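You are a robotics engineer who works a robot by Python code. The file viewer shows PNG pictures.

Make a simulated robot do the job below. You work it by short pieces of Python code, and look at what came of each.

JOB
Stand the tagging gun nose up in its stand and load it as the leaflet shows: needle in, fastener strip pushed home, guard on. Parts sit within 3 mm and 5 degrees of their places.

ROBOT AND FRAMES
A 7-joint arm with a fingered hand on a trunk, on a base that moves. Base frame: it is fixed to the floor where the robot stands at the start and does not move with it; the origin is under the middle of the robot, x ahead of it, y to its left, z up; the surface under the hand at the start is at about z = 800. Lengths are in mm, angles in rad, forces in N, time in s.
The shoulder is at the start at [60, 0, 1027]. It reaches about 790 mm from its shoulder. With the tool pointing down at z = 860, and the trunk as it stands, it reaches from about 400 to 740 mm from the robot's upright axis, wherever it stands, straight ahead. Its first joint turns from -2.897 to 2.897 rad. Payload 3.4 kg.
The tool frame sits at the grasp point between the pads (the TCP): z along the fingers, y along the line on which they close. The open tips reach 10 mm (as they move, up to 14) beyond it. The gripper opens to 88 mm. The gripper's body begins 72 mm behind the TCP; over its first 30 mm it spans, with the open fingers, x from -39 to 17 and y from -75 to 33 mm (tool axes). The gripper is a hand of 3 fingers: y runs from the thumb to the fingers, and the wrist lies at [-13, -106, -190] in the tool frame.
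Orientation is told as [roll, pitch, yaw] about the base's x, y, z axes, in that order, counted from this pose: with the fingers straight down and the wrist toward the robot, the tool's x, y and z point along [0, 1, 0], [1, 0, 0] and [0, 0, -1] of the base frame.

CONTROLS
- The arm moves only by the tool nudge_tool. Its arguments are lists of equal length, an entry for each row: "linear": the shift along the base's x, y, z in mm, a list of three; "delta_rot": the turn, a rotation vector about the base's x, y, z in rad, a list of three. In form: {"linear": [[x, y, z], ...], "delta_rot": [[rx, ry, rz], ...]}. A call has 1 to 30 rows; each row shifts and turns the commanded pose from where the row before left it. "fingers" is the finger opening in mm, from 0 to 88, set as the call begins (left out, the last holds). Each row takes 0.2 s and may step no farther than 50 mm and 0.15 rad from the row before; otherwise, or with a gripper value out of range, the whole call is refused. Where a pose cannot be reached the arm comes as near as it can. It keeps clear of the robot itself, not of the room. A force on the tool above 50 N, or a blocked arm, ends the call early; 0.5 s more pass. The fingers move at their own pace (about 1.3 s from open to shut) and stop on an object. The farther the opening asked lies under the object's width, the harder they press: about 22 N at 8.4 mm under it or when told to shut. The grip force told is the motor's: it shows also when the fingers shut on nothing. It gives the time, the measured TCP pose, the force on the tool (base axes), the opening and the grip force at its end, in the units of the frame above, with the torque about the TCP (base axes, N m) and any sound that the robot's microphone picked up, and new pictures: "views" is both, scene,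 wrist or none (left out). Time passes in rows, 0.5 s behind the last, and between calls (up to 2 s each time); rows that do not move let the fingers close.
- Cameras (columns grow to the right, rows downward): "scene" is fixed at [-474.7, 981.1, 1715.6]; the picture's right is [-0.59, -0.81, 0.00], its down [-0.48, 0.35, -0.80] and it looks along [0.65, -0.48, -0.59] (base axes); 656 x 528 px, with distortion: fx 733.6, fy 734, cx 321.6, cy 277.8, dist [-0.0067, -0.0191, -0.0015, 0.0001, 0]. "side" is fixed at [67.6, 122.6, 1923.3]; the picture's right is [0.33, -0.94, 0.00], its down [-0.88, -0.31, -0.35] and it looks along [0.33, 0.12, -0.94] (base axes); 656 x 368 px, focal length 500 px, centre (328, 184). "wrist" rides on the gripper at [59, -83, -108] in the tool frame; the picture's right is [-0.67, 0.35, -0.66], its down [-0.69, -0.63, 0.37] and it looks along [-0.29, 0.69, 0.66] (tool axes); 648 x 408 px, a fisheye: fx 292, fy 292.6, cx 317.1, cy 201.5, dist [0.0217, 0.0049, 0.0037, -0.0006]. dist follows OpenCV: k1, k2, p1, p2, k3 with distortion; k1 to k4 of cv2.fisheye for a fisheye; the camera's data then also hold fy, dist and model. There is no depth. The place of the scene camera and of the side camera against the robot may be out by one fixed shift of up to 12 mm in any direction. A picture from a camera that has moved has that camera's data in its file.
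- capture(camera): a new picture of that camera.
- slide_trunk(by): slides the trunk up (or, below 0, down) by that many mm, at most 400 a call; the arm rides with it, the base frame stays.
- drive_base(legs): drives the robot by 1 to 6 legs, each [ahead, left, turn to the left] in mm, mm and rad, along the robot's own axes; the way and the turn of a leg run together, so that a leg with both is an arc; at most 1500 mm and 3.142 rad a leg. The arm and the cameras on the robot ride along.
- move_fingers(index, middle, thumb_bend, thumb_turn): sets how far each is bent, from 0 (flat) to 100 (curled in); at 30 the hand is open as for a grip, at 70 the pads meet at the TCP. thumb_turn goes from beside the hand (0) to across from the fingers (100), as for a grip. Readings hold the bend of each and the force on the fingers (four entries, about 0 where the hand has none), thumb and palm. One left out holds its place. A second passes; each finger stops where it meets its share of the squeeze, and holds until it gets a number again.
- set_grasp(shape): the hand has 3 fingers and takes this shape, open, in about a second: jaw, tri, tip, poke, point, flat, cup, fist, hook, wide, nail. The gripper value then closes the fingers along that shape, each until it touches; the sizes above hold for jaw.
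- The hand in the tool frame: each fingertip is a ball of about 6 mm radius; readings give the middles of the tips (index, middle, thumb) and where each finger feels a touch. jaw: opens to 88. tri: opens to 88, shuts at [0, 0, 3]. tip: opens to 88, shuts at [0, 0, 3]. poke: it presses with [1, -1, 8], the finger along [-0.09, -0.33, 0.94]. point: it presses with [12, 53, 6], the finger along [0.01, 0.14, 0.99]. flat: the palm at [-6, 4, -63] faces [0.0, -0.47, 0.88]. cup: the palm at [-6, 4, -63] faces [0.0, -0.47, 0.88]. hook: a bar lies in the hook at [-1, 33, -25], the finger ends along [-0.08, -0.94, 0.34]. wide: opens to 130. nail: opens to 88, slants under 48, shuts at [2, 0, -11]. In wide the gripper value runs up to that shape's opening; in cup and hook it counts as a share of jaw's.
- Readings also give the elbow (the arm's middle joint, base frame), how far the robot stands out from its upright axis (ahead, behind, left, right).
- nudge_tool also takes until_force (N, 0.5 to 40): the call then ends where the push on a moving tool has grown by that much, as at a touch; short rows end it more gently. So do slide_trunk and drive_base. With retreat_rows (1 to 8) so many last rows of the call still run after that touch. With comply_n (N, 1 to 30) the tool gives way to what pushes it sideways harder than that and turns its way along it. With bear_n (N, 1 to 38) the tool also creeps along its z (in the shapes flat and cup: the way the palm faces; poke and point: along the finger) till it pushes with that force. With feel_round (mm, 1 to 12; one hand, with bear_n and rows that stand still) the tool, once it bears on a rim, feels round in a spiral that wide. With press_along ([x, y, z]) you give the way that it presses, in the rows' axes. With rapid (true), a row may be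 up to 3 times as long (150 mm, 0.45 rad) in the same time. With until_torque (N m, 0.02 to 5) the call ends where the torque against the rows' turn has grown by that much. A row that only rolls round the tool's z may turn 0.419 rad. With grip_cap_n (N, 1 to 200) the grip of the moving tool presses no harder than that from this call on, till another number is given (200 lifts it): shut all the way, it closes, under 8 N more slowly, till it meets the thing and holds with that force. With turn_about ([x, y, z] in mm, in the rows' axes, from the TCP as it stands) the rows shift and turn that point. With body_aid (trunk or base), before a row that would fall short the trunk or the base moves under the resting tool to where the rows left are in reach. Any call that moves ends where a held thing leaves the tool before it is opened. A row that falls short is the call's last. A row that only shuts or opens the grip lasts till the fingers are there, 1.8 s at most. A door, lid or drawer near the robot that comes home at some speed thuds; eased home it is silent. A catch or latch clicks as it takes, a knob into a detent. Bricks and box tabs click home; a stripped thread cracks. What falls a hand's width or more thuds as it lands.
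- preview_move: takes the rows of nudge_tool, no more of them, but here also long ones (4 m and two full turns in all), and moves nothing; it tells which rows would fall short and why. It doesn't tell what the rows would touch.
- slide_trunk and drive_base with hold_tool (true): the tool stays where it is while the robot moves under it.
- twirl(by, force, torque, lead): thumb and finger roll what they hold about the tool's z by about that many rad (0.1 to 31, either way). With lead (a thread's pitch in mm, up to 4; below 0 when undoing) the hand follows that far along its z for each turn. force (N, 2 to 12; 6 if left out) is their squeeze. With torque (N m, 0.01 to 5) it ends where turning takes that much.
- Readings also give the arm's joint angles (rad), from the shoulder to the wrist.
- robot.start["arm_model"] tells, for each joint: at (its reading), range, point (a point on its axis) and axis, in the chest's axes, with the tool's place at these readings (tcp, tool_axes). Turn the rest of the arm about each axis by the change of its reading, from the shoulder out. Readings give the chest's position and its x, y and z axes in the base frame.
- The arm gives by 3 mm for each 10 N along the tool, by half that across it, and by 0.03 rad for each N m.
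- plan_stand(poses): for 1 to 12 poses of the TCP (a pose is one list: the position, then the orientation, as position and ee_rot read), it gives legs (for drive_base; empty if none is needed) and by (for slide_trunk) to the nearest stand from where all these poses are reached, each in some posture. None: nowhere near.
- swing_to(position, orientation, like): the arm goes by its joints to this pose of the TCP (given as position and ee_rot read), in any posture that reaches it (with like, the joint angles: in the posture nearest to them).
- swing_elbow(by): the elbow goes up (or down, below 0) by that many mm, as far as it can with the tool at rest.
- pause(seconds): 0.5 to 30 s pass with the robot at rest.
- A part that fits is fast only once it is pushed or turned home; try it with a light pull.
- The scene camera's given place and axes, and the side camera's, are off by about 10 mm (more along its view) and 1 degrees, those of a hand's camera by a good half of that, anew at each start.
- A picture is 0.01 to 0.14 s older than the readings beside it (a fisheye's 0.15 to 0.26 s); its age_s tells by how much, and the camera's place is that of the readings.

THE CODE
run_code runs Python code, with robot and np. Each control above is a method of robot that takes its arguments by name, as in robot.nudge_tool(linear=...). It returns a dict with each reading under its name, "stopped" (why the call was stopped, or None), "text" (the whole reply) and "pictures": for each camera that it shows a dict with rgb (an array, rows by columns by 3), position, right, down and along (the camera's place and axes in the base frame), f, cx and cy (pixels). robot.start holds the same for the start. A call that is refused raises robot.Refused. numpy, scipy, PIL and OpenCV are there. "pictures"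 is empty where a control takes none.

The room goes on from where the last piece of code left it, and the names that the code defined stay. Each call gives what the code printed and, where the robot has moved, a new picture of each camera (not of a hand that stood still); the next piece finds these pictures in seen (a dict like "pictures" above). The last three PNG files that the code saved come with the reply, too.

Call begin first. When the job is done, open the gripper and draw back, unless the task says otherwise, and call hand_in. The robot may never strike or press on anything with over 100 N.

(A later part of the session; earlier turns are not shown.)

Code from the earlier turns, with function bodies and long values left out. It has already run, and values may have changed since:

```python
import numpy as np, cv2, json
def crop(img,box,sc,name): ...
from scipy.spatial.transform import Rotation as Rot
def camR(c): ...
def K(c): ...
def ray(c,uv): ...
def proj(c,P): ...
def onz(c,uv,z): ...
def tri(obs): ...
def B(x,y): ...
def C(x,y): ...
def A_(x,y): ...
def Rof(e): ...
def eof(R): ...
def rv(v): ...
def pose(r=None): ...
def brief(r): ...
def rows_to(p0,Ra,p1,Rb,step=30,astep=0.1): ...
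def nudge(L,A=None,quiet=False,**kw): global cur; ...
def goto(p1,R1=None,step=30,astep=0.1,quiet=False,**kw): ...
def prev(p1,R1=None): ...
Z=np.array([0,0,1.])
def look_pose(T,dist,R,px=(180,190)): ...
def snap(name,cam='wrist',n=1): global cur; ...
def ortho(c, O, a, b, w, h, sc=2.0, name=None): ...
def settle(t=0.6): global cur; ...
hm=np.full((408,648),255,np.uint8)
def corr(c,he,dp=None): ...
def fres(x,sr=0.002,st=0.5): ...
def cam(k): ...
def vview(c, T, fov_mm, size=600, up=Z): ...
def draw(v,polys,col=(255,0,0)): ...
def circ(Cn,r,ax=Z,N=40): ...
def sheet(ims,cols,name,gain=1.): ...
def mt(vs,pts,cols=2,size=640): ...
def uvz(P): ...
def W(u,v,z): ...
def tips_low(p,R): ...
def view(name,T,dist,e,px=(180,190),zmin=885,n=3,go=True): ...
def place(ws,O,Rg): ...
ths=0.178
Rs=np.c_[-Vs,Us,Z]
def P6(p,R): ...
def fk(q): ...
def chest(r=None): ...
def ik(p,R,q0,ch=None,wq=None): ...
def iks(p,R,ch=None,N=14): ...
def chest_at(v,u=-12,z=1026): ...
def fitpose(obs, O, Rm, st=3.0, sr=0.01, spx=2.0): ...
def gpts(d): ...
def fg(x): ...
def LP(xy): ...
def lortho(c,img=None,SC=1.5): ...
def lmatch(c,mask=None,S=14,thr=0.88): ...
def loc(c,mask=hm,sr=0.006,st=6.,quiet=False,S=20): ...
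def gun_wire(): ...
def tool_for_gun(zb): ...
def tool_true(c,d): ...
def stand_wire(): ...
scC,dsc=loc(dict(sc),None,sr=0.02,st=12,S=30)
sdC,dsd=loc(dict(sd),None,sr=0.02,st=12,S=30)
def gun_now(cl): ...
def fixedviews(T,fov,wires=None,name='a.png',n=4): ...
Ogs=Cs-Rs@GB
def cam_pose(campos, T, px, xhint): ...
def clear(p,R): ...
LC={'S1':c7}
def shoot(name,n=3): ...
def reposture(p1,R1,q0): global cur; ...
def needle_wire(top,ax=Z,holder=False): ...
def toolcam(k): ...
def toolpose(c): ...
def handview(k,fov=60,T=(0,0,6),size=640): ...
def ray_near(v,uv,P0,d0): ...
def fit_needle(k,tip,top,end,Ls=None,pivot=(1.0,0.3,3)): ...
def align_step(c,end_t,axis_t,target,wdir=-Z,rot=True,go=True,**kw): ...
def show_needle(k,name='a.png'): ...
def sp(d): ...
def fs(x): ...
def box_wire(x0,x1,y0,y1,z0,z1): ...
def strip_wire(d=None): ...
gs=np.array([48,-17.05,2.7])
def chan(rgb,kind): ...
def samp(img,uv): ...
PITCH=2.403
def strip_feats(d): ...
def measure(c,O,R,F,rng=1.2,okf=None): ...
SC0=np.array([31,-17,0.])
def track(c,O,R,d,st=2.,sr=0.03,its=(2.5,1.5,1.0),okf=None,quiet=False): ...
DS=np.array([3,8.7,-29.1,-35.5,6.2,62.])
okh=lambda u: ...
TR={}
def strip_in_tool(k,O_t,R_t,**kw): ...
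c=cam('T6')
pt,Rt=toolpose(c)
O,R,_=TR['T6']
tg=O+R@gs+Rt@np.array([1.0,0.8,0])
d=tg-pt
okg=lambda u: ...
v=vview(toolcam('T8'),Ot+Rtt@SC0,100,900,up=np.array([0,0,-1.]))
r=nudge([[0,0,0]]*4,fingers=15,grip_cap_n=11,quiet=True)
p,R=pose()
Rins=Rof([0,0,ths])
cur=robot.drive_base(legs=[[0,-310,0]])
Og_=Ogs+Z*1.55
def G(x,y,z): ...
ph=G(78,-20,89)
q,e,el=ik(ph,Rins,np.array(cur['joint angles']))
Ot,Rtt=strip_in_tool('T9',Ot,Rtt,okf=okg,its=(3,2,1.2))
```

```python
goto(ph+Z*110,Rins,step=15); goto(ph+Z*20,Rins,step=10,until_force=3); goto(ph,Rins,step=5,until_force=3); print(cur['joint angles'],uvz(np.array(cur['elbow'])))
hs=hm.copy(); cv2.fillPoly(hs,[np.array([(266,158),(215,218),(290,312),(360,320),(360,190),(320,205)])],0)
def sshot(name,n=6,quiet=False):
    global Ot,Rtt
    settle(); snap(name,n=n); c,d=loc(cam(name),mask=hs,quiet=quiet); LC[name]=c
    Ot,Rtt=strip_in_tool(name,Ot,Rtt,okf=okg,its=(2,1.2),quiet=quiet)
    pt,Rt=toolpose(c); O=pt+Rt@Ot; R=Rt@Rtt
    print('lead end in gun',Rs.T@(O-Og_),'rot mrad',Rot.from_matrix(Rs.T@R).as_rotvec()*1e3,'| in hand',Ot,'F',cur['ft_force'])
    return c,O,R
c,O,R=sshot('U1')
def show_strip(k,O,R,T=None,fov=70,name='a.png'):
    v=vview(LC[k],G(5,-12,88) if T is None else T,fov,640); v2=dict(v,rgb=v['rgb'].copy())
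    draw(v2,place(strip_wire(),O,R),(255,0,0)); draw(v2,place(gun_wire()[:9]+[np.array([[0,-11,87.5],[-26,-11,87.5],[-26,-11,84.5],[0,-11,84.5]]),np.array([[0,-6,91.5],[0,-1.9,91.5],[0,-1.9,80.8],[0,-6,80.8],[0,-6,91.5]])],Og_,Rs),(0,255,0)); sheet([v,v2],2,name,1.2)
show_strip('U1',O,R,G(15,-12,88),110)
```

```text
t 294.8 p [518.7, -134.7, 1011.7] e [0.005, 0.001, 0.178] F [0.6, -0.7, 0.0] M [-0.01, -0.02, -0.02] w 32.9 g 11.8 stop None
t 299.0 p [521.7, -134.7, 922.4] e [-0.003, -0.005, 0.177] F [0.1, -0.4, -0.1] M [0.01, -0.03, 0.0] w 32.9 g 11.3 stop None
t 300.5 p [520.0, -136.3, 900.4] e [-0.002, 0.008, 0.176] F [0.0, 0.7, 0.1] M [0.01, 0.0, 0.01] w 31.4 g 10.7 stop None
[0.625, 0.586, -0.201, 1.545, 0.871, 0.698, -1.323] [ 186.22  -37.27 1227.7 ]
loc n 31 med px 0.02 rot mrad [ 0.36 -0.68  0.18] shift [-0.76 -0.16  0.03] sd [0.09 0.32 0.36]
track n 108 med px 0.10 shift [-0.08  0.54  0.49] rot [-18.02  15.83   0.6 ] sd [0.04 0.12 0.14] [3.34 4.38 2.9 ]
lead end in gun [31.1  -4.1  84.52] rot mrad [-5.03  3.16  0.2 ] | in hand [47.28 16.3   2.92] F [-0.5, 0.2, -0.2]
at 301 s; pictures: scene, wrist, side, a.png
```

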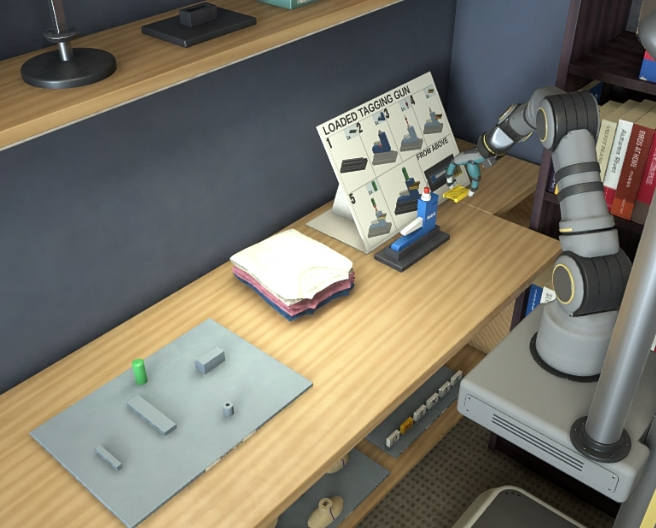

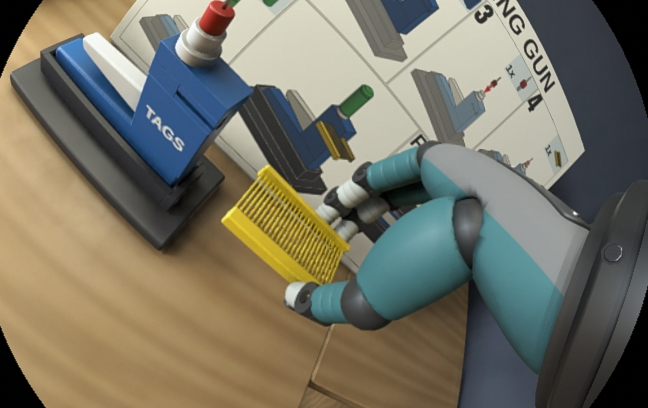

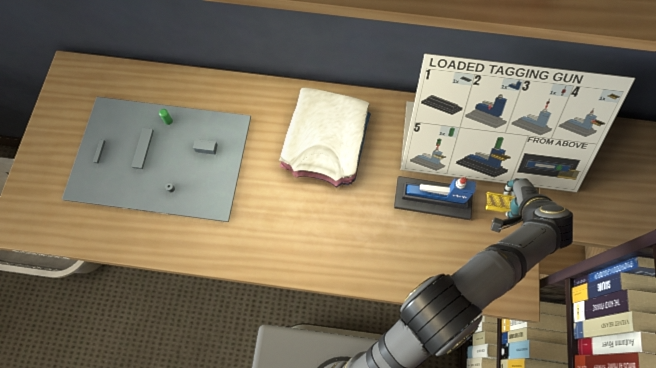

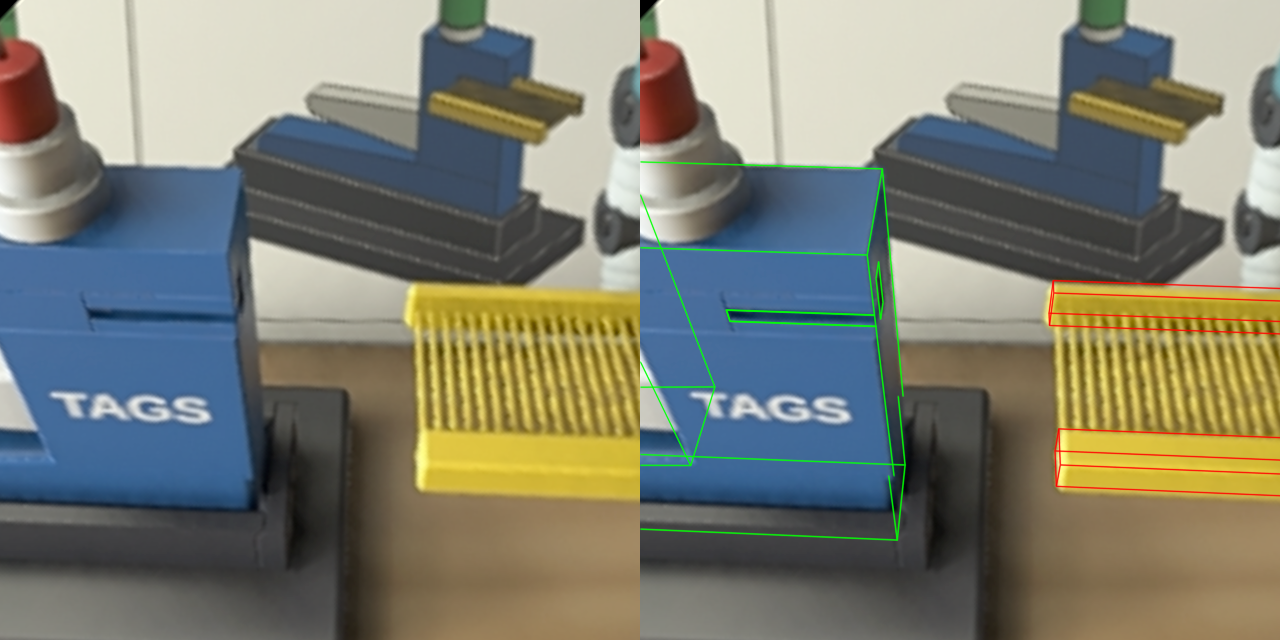

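```python
def strip_boxes():
    B_=[(0,62,-1.5,1.5,-4.2,4.2),(0,62,-35.8,-29.4,-3.2,3.2)]
    return B_+[(31+(i-12.5)*PITCH-.6,31+(i-12.5)*PITCH+.6,-29.4,-1.5,-.6,.6) for i in range(26)]
def render_mask(v,O,R,boxes):
    m=np.zeros(v['rgb'].shape[:2],np.uint8)
    for b in boxes:
        P=np.array([[b[i],b[2+j],b[4+k]] for i in(0,1) for j in(0,1) for k in(0,1)],float); uv=proj(v,O+P@R.T)
        cv2.fillConvexPoly(m,cv2.convexHull(np.round(uv*16).astype(np.int32)),255,cv2.LINE_AA,4)
    return m
vs=[]
for nm,d0 in [('scene',dsc),('side',dsd)]:
    cc=corr(snap('f'+nm,nm,n=10),np.zeros(6),d0); cc2,_=loc(cc,None,sr=0.001,st=1,S=8)
    v=vview(cc2,O+R@np.array([15,-10,0.]),130,640); vs.append(dict(v,rgb=v['rgb'].copy()))
    draw(v,place(strip_wire(),O,R),(255,0,0)); draw(v,place(gun_wire(),Og_,Rs),(0,255,0)); vs.append(v)
sheet(vs,2,'a.png',1.1)
```

```text
loc n 112 med px 0.04 rot mrad [-0.11 -0.14  0.  ] shift [-0.26  0.26 -0.15] sd [0.71 0.49 0.7 ]
loc n 119 med px 0.06 rot mrad [-0.   -0.04  0.  ] shift [-0.04 -0.   -0.03] sd [0.59 0.56 0.41]
at 301 s; pictures: a.png
```

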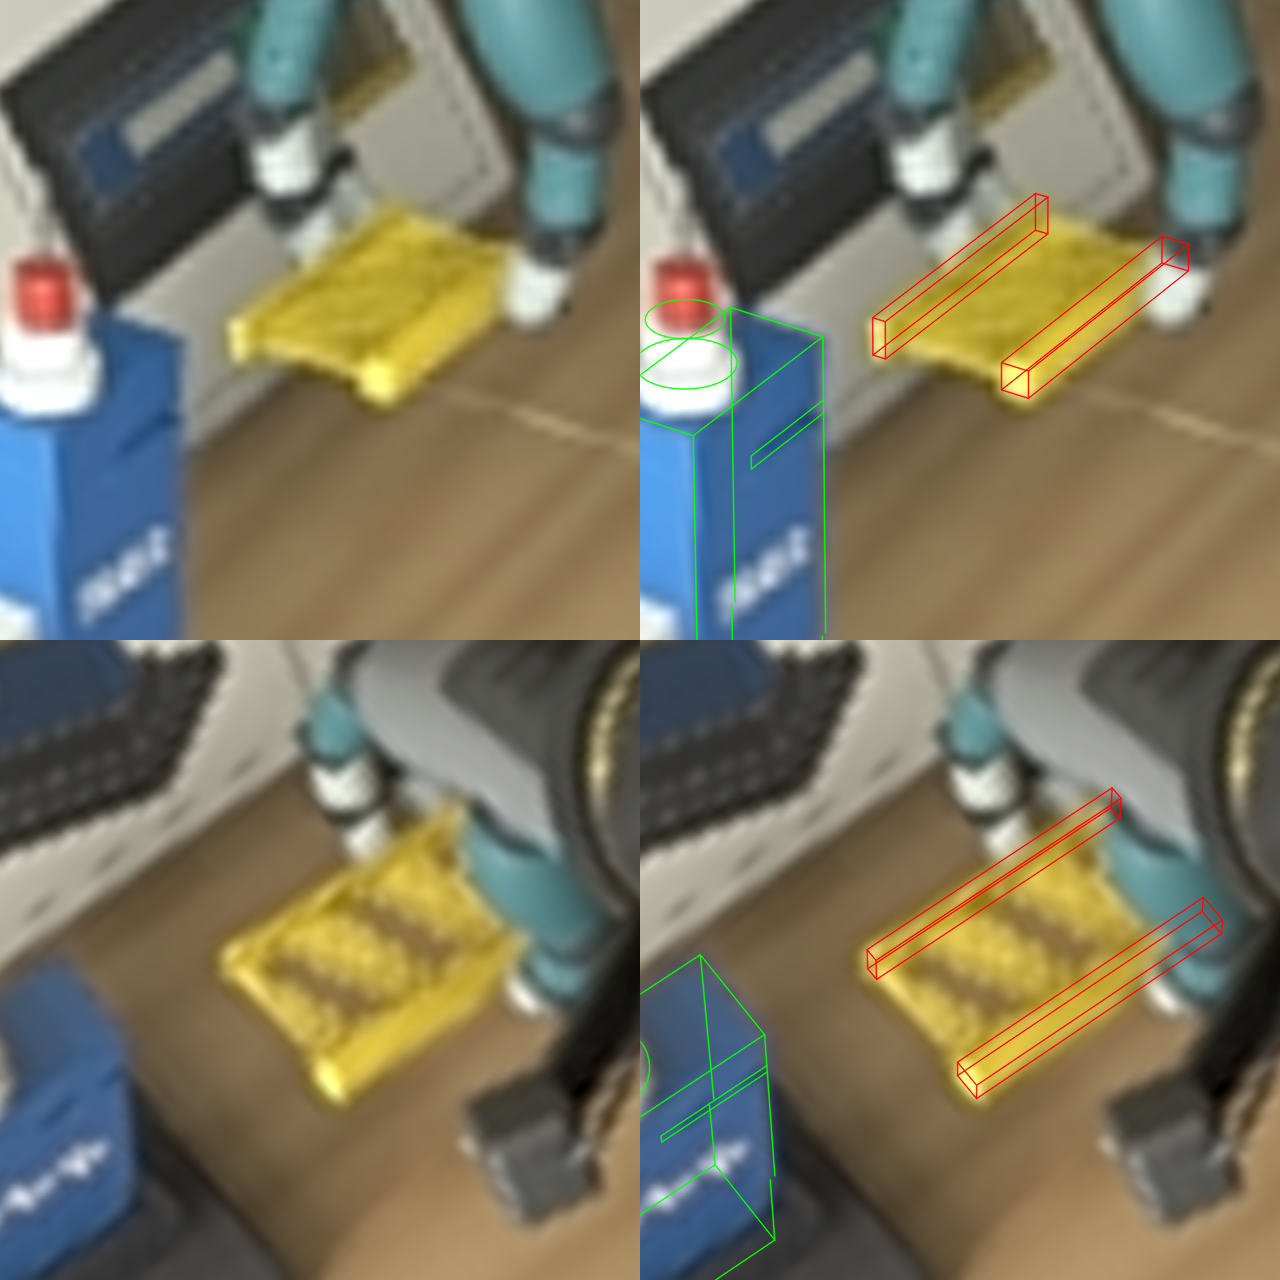

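```python
def sgo(O,R,tx,ty=-3.9,tz=86.2,rot=0.,gain=1.,**kw):
    w_=-rot*Rot.from_matrix(R@Rs.T).as_rotvec(); d=G(tx,ty,tz)-O; d=d*gain-np.cross(w_,O-toolpose(LC[last])[0])
    N=int(max(1,np.ceil(np.linalg.norm(d)/3))); print('  move',Rs.T@d); return nudge([d/N]*N,[w_/N]*N,quiet=True,**kw)
last='U1'; sgo(O,R,10,until_force=2)
last='U2'; c,O,R=sshot(last); sgo(O,R,3.5,until_force=2)
last='U3'; c,O,R=sshot(last); show_strip(last,O,R,G(0,-10,88),50)
```

```text
move [-21.1    0.2    1.68]
loc n 35 med px 0.02 rot mrad [-0.16  0.87  0.39] shift [-0.52  0.04  0.33] sd [0.07 0.3  0.29]
track n 108 med px 0.10 shift [ 0.01 -0.06 -0.04] rot [ 2.49  2.98 -2.78] sd [0.05 0.13 0.15] [2.94 4.8  3.12]
lead end in gun [ 9.29 -3.57 86.82] rot mrad [-7.45  6.15  2.9 ] | in hand [47.33 16.16  2.83] F [-0.4, 0.2, 0.1]
  move [-5.79 -0.33 -0.62]
loc n 37 med px 0.02 rot mrad [-0.78 -0.27  1.71] shift [ 0.04  0.48 -0.32] sd [0.07 0.29 0.28]
track n 107 med px 0.09 shift [-0.01  0.01  0.02] rot [-0.11 -1.03  0.78] sd [0.04 0.12 0.15] [2.91 4.65 2.91]
lead end in gun [ 4.22 -4.5  87.42] rot mrad [-7.42  4.96  2.11] | in hand [47.32 16.19  2.88] F [-0.7, 0.1, -0.1]
at 305 s; pictures: scene, wrist, side, a.png
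```

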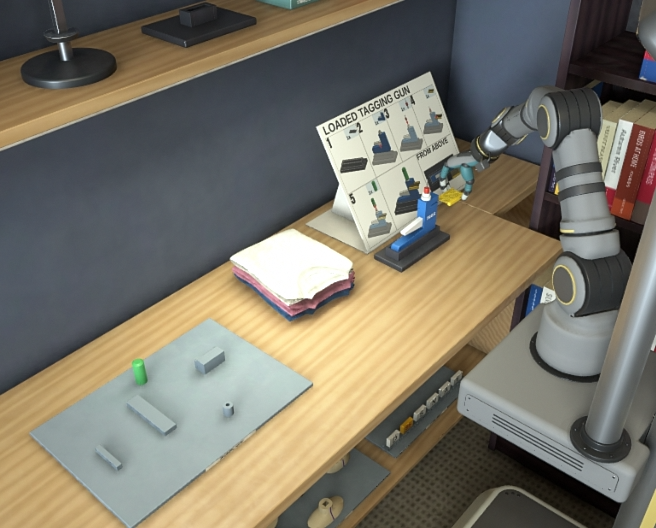

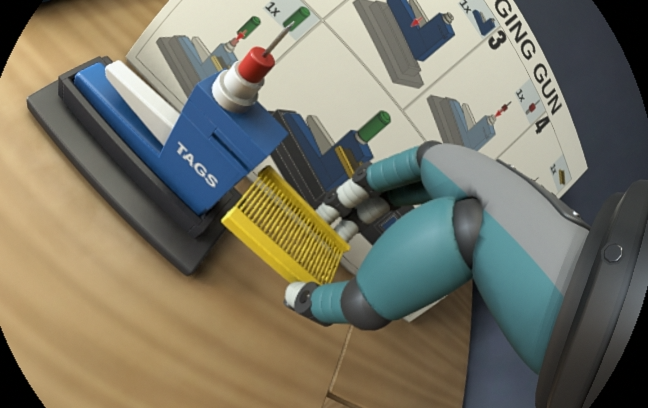

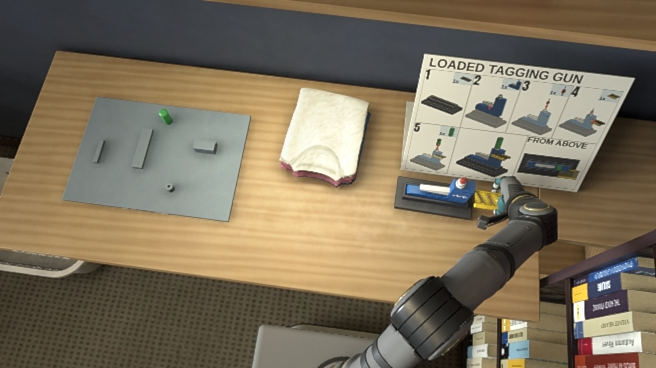

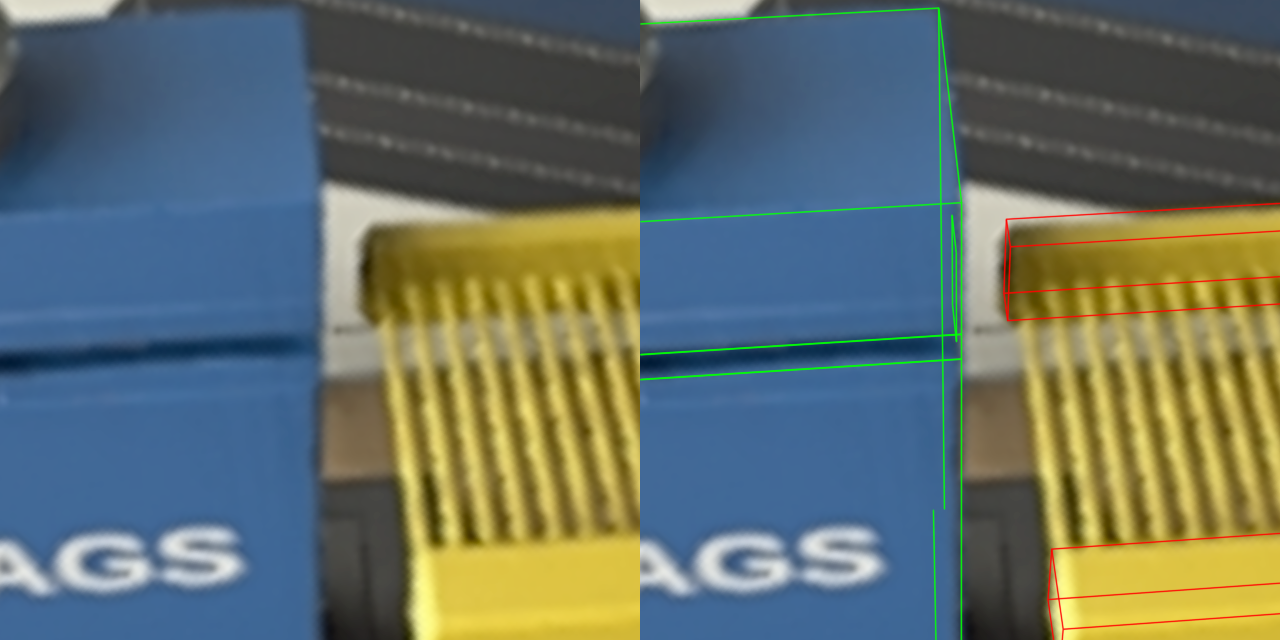

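```python
TY,TZ=-3.7,86.4
for i in range(6):
    e=Rs.T@(O-Og_)-[2.0,TY,TZ]
    if abs(e[1])<0.25 and abs(e[2])<0.25 and abs(e[0])<0.8: break
    sgo(O,R,2.0,TY,TZ,gain=0.8,until_force=2); last='U4_%d'%i; c,O,R=sshot(last,quiet=True)
show_strip(last,O,R,G(0,-10,88),50)
```

```text
move [-1.78  0.64 -0.82]
lead end in gun [ 2.45 -4.52 85.21] rot mrad [-6.86 -3.2  20.1 ] | in hand [47.57 15.11  3.4 ] F [0.4, 0.4, 1.7]
  move [-0.36  0.65  0.95]
lead end in gun [ 1.62 -4.1  86.2 ] rot mrad [-8.79 -2.72 21.11] | in hand [47.61 15.05  3.37] F [-0.2, 0.1, -0.1]
  move [0.3  0.32 0.16]
lead end in gun [ 1.35 -4.14 86.87] rot mrad [-6.67 -4.29 16.02] | in hand [47.82 15.21  3.4 ] F [-0.7, 0.4, -0.4]
  move [ 0.52  0.35 -0.37]
lead end in gun [ 2.15 -3.6  85.38] rot mrad [-6.45 -6.12 15.75] | in hand [47.78 15.29  3.55] F [-0.7, -0.2, -0.3]
  move [-0.12 -0.08  0.81]
lead end in gun [ 1.98 -2.15 85.68] rot mrad [ -1.43  -6.   -21.39] | in hand [47.95 16.75  3.29] F [0.7, -0.5, -0.7]
  move [ 0.01 -1.24  0.57]
lead end in gun [ 1.37 -3.75 87.3 ] rot mrad [-0.97  6.97 -7.52] | in hand [47.75 16.04  2.49] F [0.3, -0.4, -0.5]
at 312 s; pictures: scene, wrist, side, a.png
```

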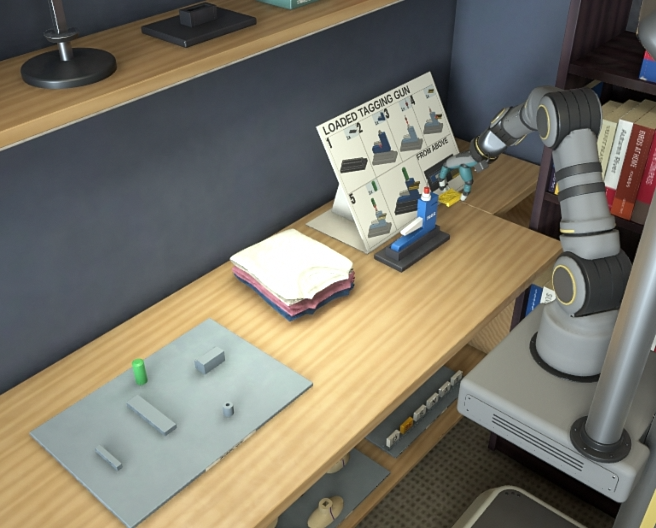

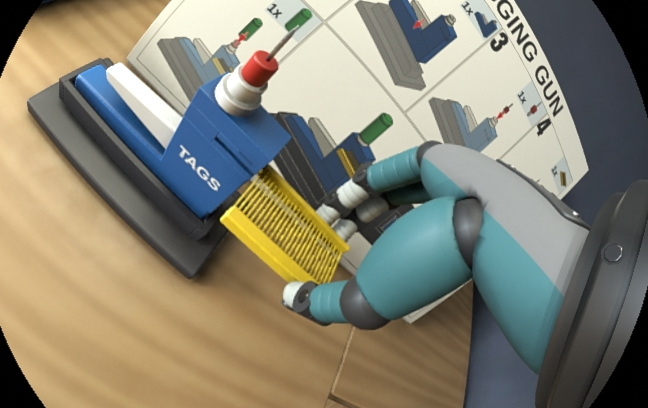

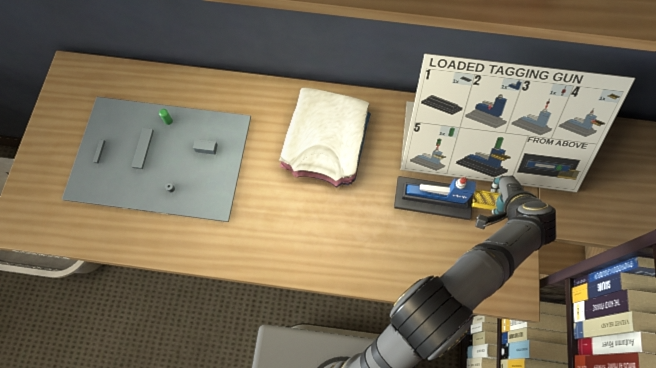

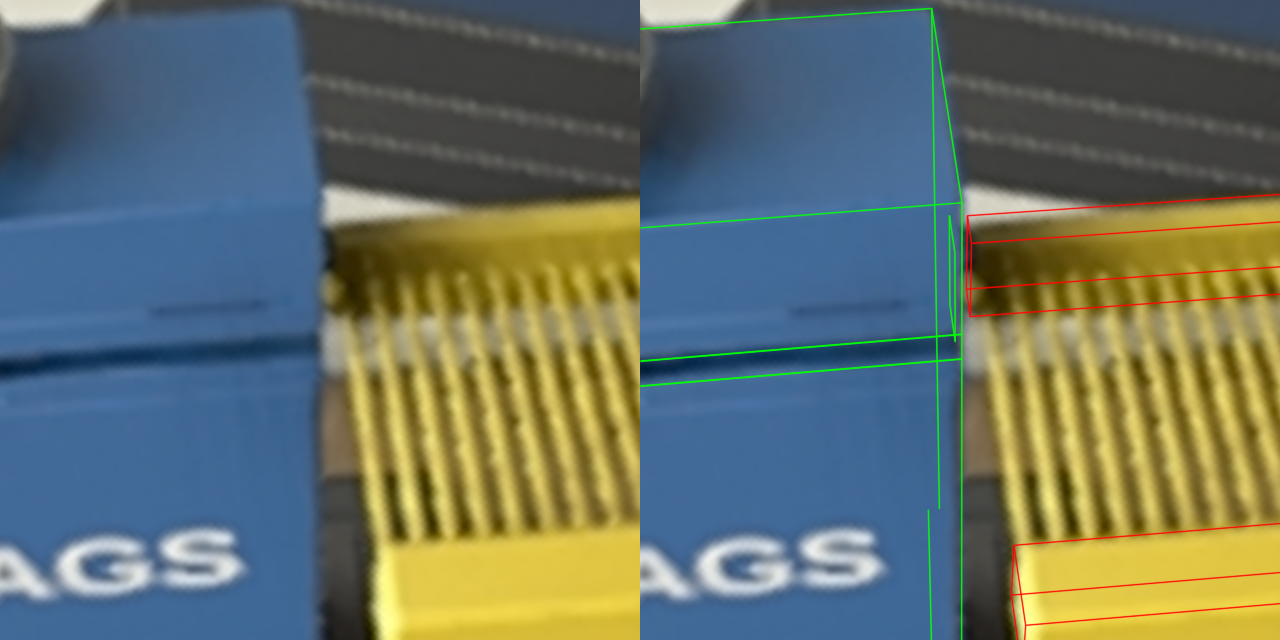

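```python
ks=['U2','U3']+['U4_%d'%i for i in range(6)]
sheet([vview(toolcam(k),np.array([25,0,3.]),90,320,up=np.array([0,0,-1.])) for k in ks],4,'a.png')
for i in range(3):
    c,O,R=sshot('U5_%d'%i,n=3,quiet=True); print('   ',cur['finger forces'],cur['gripper_width'])
for i in range(4):
    nudge([[0,0,0]],quiet=True); c,O,R=sshot('U6_%d'%i,n=3,quiet=True); print('   ',cur['finger forces'],cur['gripper_width'])
last='U6_3'
```

```text
lead end in gun [ 1.36 -3.76 87.33] rot mrad [-0.27  9.01 -6.9 ] | in hand [47.76 16.03  2.44] F [0.9, 0.6, -0.4]
    [5.7, 4.5, 0.0, 0.0, 10.3, 0.1] 31.7
lead end in gun [ 1.49 -4.34 87.21] rot mrad [0.02 5.68 4.53] | in hand [47.64 15.45  2.58] F [-0.1, -1.1, -0.5]
    [5.4, 5.0, 0.1, 0.0, 10.4, 0.0] 31.7
lead end in gun [ 1.5  -4.44 87.18] rot mrad [-0.16  5.57  6.62] | in hand [47.62 15.35  2.6 ] F [-0.1, 0.3, 1.0]
    [5.5, 4.9, 0.1, 0.0, 10.5, 0.0] 31.7
lead end in gun [ 1.52 -4.4  87.11] rot mrad [0.59 4.72 6.56] | in hand [47.6  15.39  2.67] F [0.3, 0.2, 0.1]
    [5.4, 5.0, 0.1, 0.0, 10.5, 0.1] 31.7
lead end in gun [ 1.51 -4.42 87.15] rot mrad [0.81 5.85 7.37] | in hand [47.61 15.37  2.63] F [0.0, 0.0, -0.5]
    [5.5, 4.9, 0.1, 0.1, 10.5, 0.0] 31.7
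lead end in gun [ 1.49 -4.43 87.17] rot mrad [1.1  5.47 7.59] | in hand [47.62 15.36  2.61] F [-0.4, -0.1, 0.3]
    [5.5, 5.1, 0.0, 0.1, 10.5, 0.0] 31.7
lead end in gun [ 1.51 -4.44 87.17] rot mrad [0.49 6.16 6.93] | in hand [47.61 15.36  2.6 ] F [-0.8, 0.3, 0.3]
    [5.4, 5.0, 0.0, 0.0, 10.4, 0.0] 31.7
at 318 s; pictures: scene, wrist, side, a.png
```

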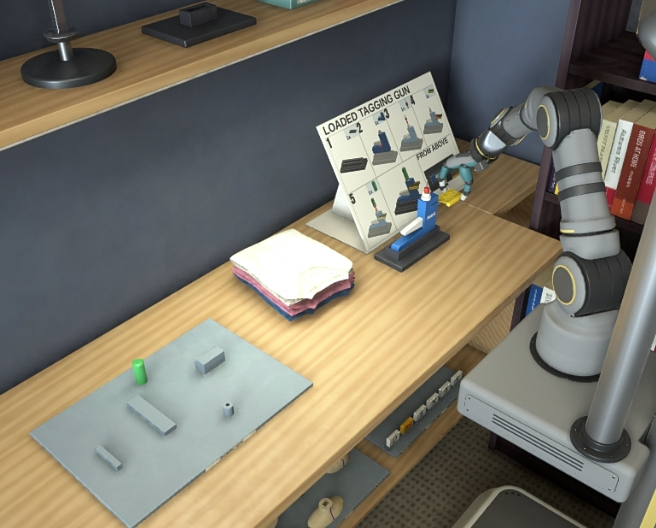

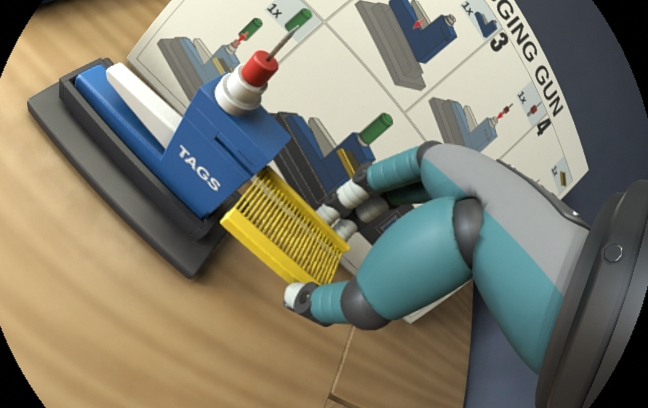

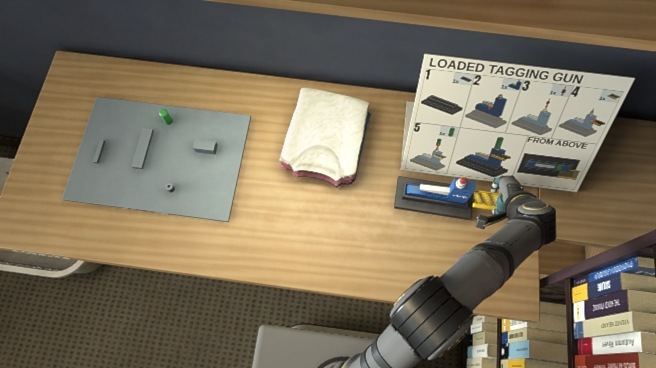

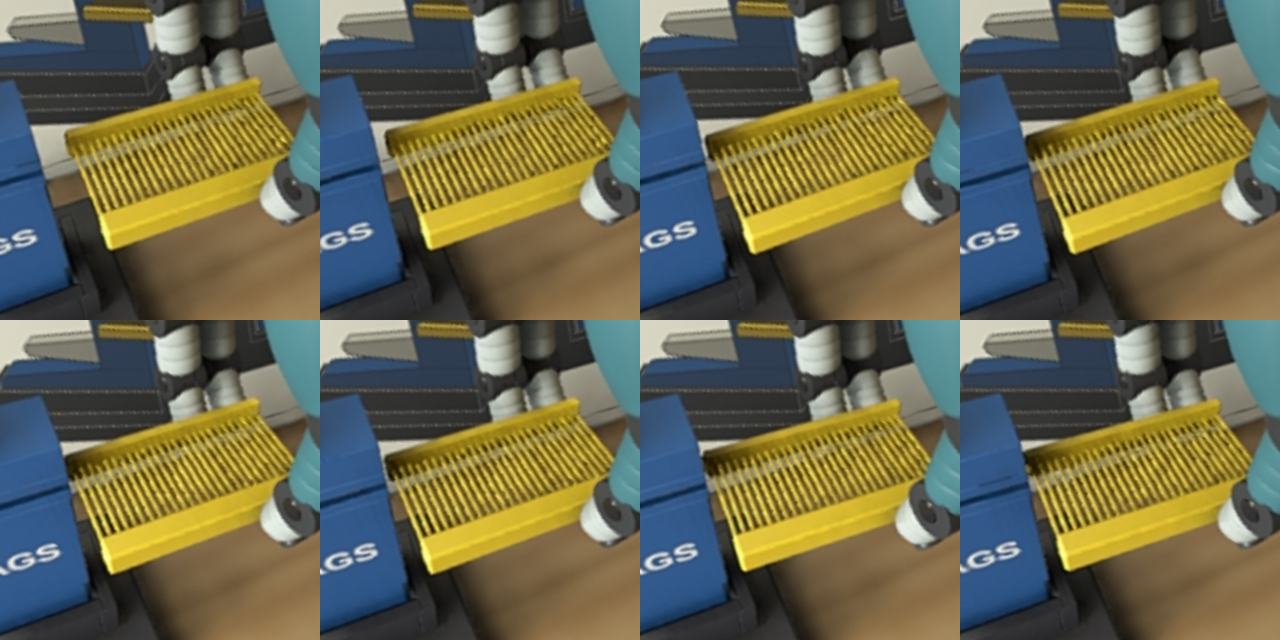

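```python
for i in range(10):
    e=Rs.T@(O-Og_)-[1.6,TY,TZ]
    if abs(e[1])<0.3 and abs(e[2])<0.35: break
    sgo(O,R,1.6,TY,TZ,gain=0.6,until_force=2); last='U7_%d'%i; c,O,R=sshot(last,n=3,quiet=True)
else: print('not converged')
if abs(e[1])<0.3 and abs(e[2])<0.35:
    nudge([Rs@np.array([-0.8,0,0])]*5,until_force=2); last='U8'; c,O,R=sshot(last,quiet=True)
show_strip(last,O,R,G(0,-10,88),50)
```

```text
move [ 0.06  0.44 -0.46]
lead end in gun [ 2.11 -4.21 85.87] rot mrad [1.35 4.78 6.46] | in hand [47.59 15.4   2.65] F [0.4, 1.0, -0.9]
  move [-0.3   0.31  0.32]
lead end in gun [ 1.9  -3.37 85.48] rot mrad [-0.38  0.61 -6.2 ] | in hand [47.78 16.28  3.05] F [-0.2, -0.7, -0.3]
  move [-0.18 -0.2   0.55]
lead end in gun [ 1.8  -3.57 86.33] rot mrad [ 0.04  0.1  -6.52] | in hand [47.76 16.3   3.07] F [-0.1, -0.4, 0.3]
t 322.9 p [515.8, -102.5, 902.8] e [-0.002, 0.008, 0.176] F [-0.2, 0.1, -0.5] M [0.0, -0.02, 0.0] w 30.9 g 10.8 stop None
lead end in gun [-2.64 -3.58 86.9 ] rot mrad [-1.13 -5.98 11.73] | in hand [47.71 15.31  3.33] F [-1.0, 1.2, 0.5]
at 324 s; pictures: scene, wrist, side, a.png
```

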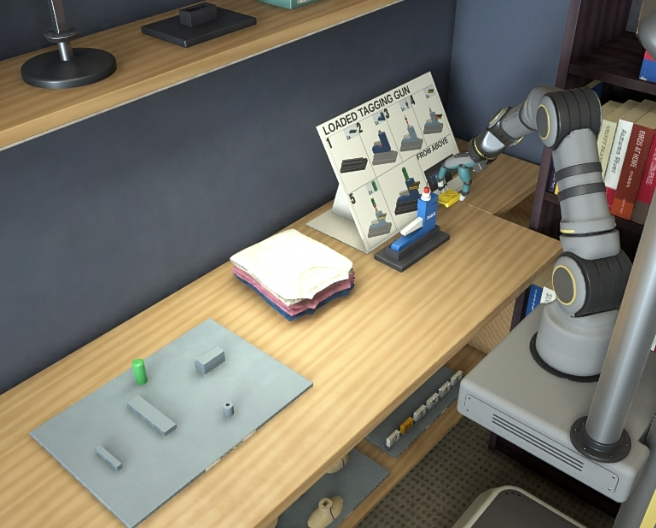

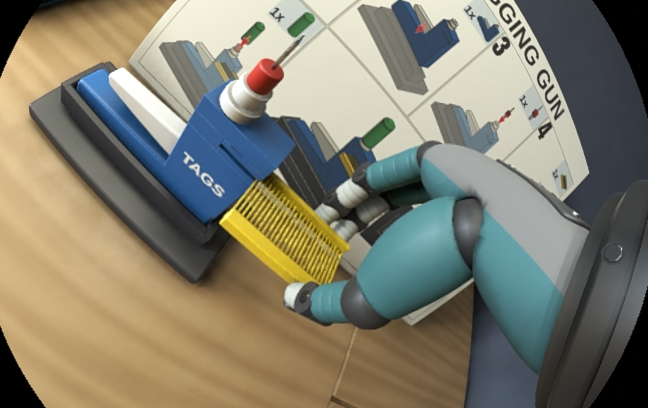

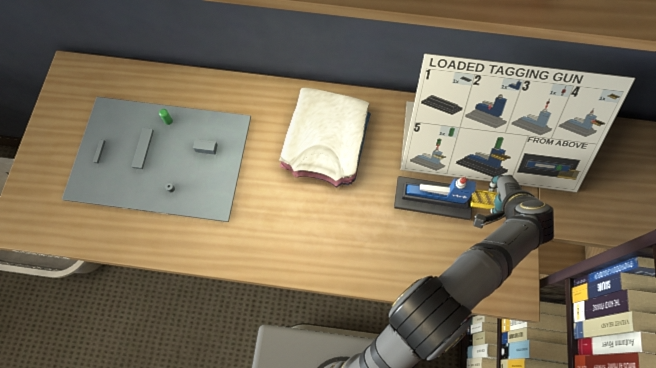

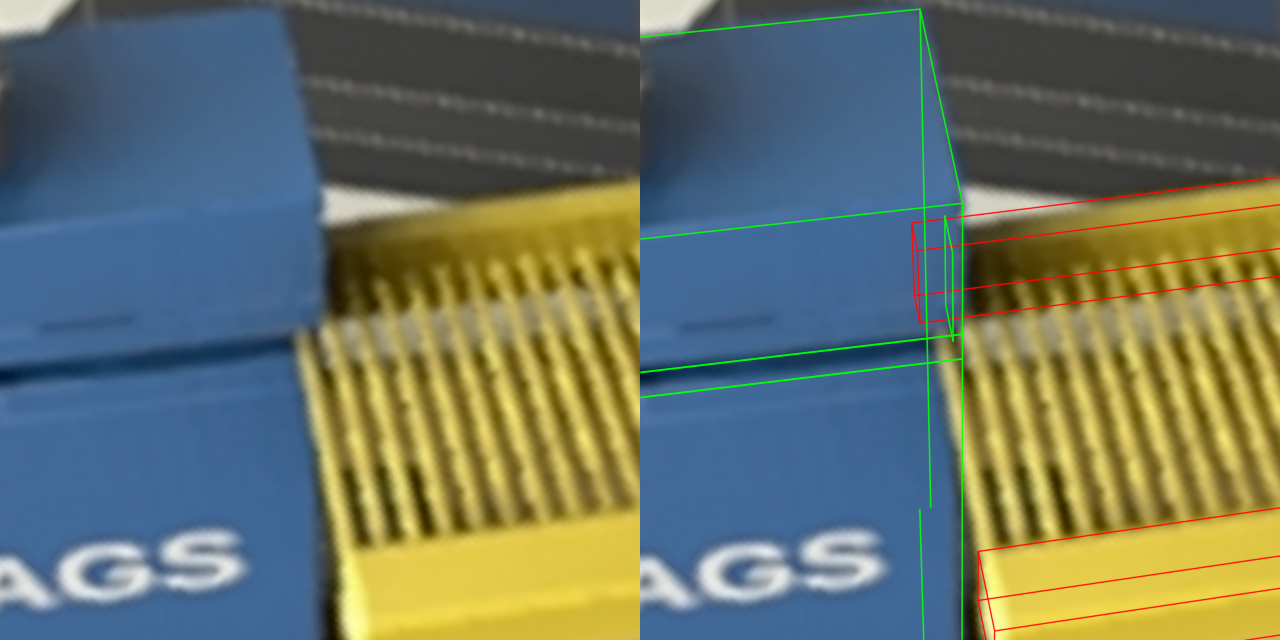

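```python
def sounds(r): return [l for l in r['text'].split('\n') if any(w in l.lower() for w in('sound','click','thud','heard'))]
ims=[]
for i in range(3):
    e=Rs.T@(O-Og_)-[0,TY,TZ]
    r=nudge([Rs@np.array([-1.0,-0.08*e[1],-0.08*e[2]])]*6,until_force=2.5,quiet=True); print(sounds(r)); last='U9_%d'%i; c,O,R=sshot(last,n=3,quiet=True)
    v=vview(c,G(-8,-10,88),70,640); draw(v,place(gun_wire(),Og_,Rs),(0,255,0)); ims.append(v)
    if r['stopped']: break
sheet(ims,2,'a.png',1.2)
```

```text
[]
lead end in gun [-8.05 -1.43 87.77] rot mrad [ -1.91   8.92 -13.23] | in hand [47.14 16.61  2.38] F [0.0, 0.0, 0.6]
[]
lead end in gun [-14.09  -5.01  86.8 ] rot mrad [-8.6   7.2   8.24] | in hand [47.32 15.36  2.7 ] F [-0.1, 0.5, 0.4]
[]
lead end in gun [-20.82  -4.51  87.27] rot mrad [-6.95 27.98  5.26] | in hand [47.38 15.48  1.58] F [0.4, -0.1, 0.5]
at 330 s; pictures: scene, wrist, side, a.png
```

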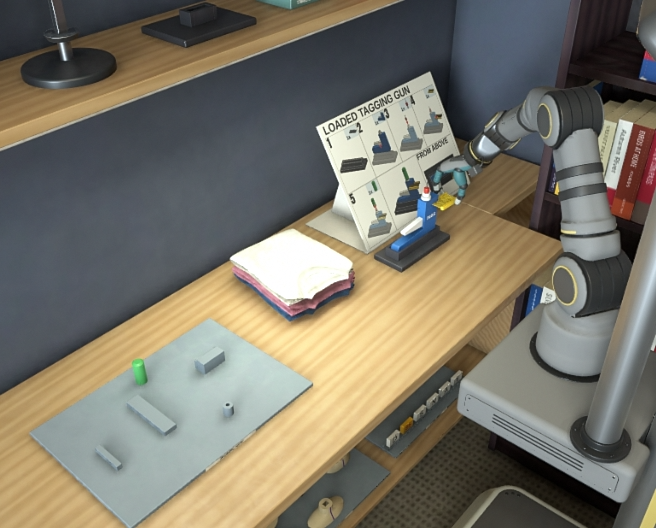

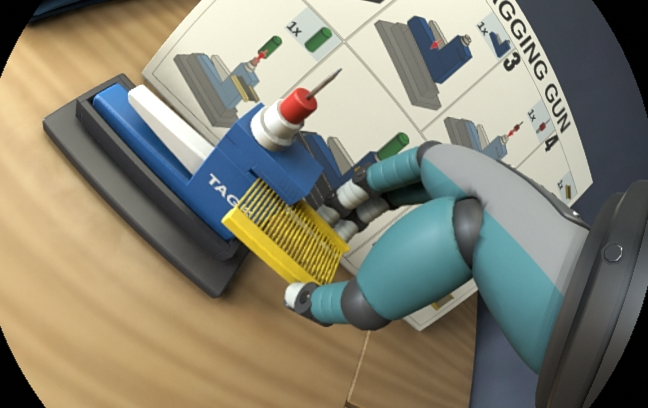

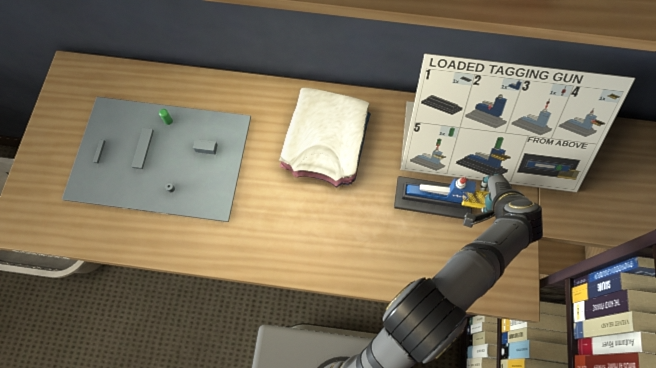

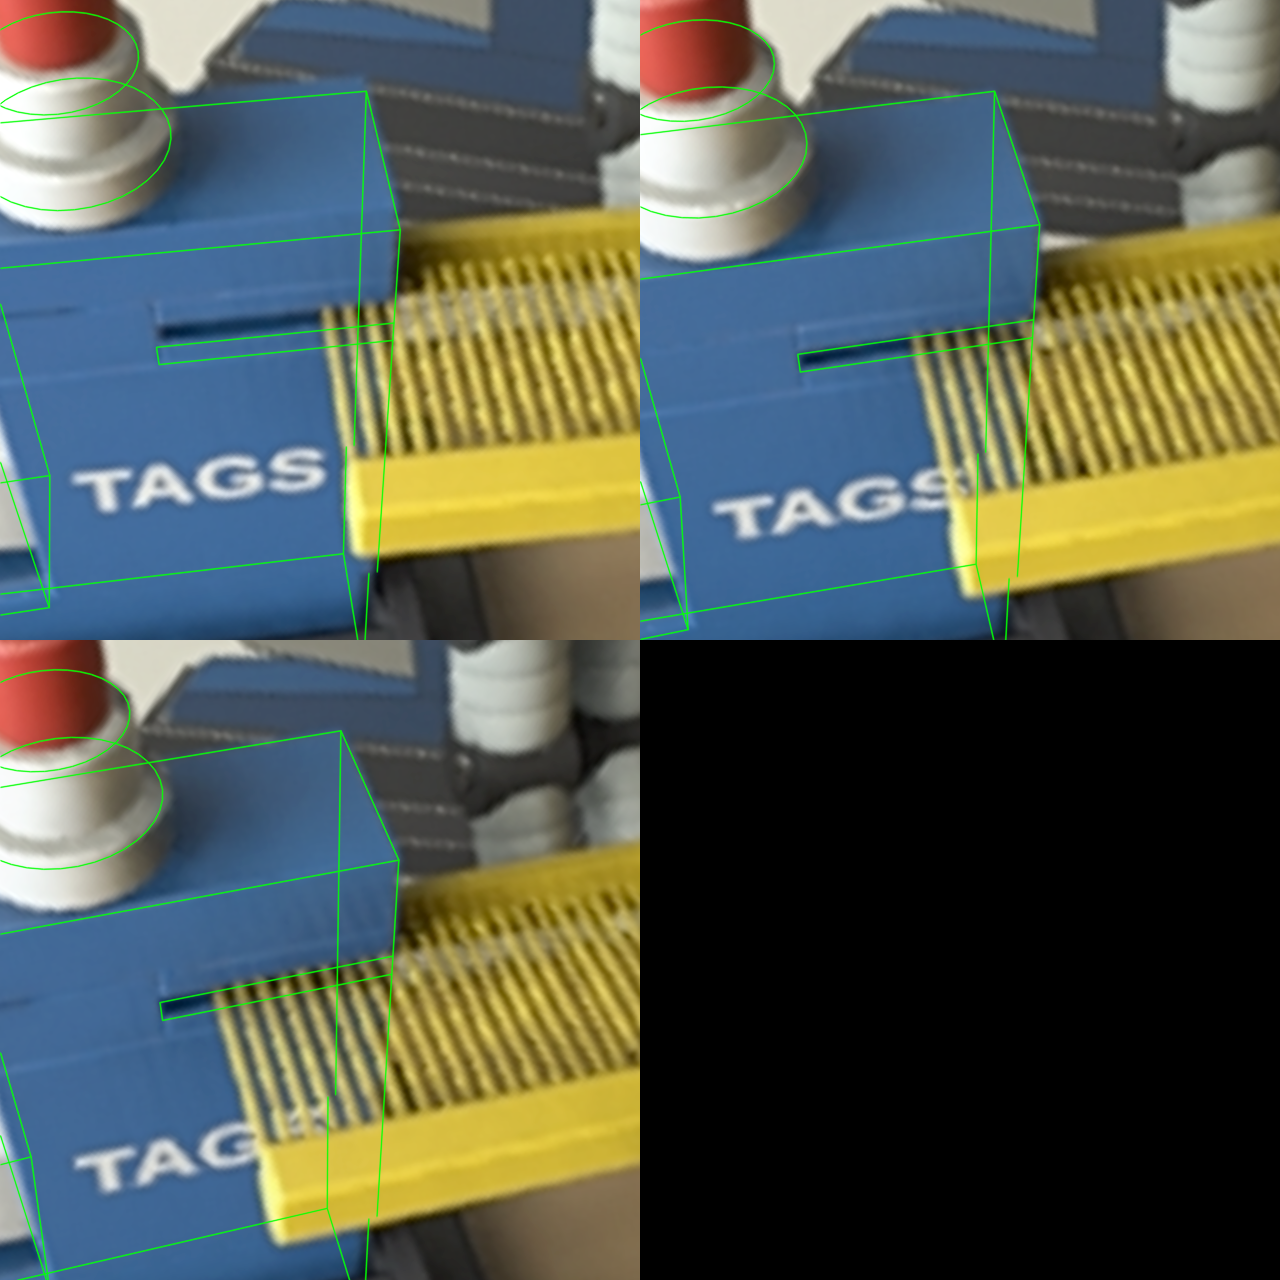

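```python
ims=[]
for i,st_ in enumerate([3,2,1.2]):
    r=nudge([Rs@np.array([-st_/4,0,0])]*4,until_force=3,quiet=True); print(sounds(r)); last='U10_%d'%i; c,O,R=sshot(last,n=3,quiet=True)
    v=vview(c,G(-15,-10,88),60,640); draw(v,place(gun_wire(),Og_,Rs),(0,255,0)); ims.append(v)
    if r['stopped']: break
sheet(ims,2,'a.png',1.2)
```

```text
[]
lead end in gun [-22.83  -3.52  86.81] rot mrad [-12.95  21.82  -6.85] | in hand [47.25 16.18  2.04] F [-0.8, -0.3, -0.2]
[]
lead end in gun [-25.43  -3.51  86.9 ] rot mrad [-11.08  13.08  -2.56] | in hand [47.39 15.75  2.35] F [0.2, -0.1, 0.4]
[]
lead end in gun [-25.92  -3.11  86.84] rot mrad [-13.43  16.75  -1.47] | in hand [47.36 15.76  2.34] F [0.8, -2.0, 0.1]
at 336 s; pictures: scene, wrist, side, a.png
```

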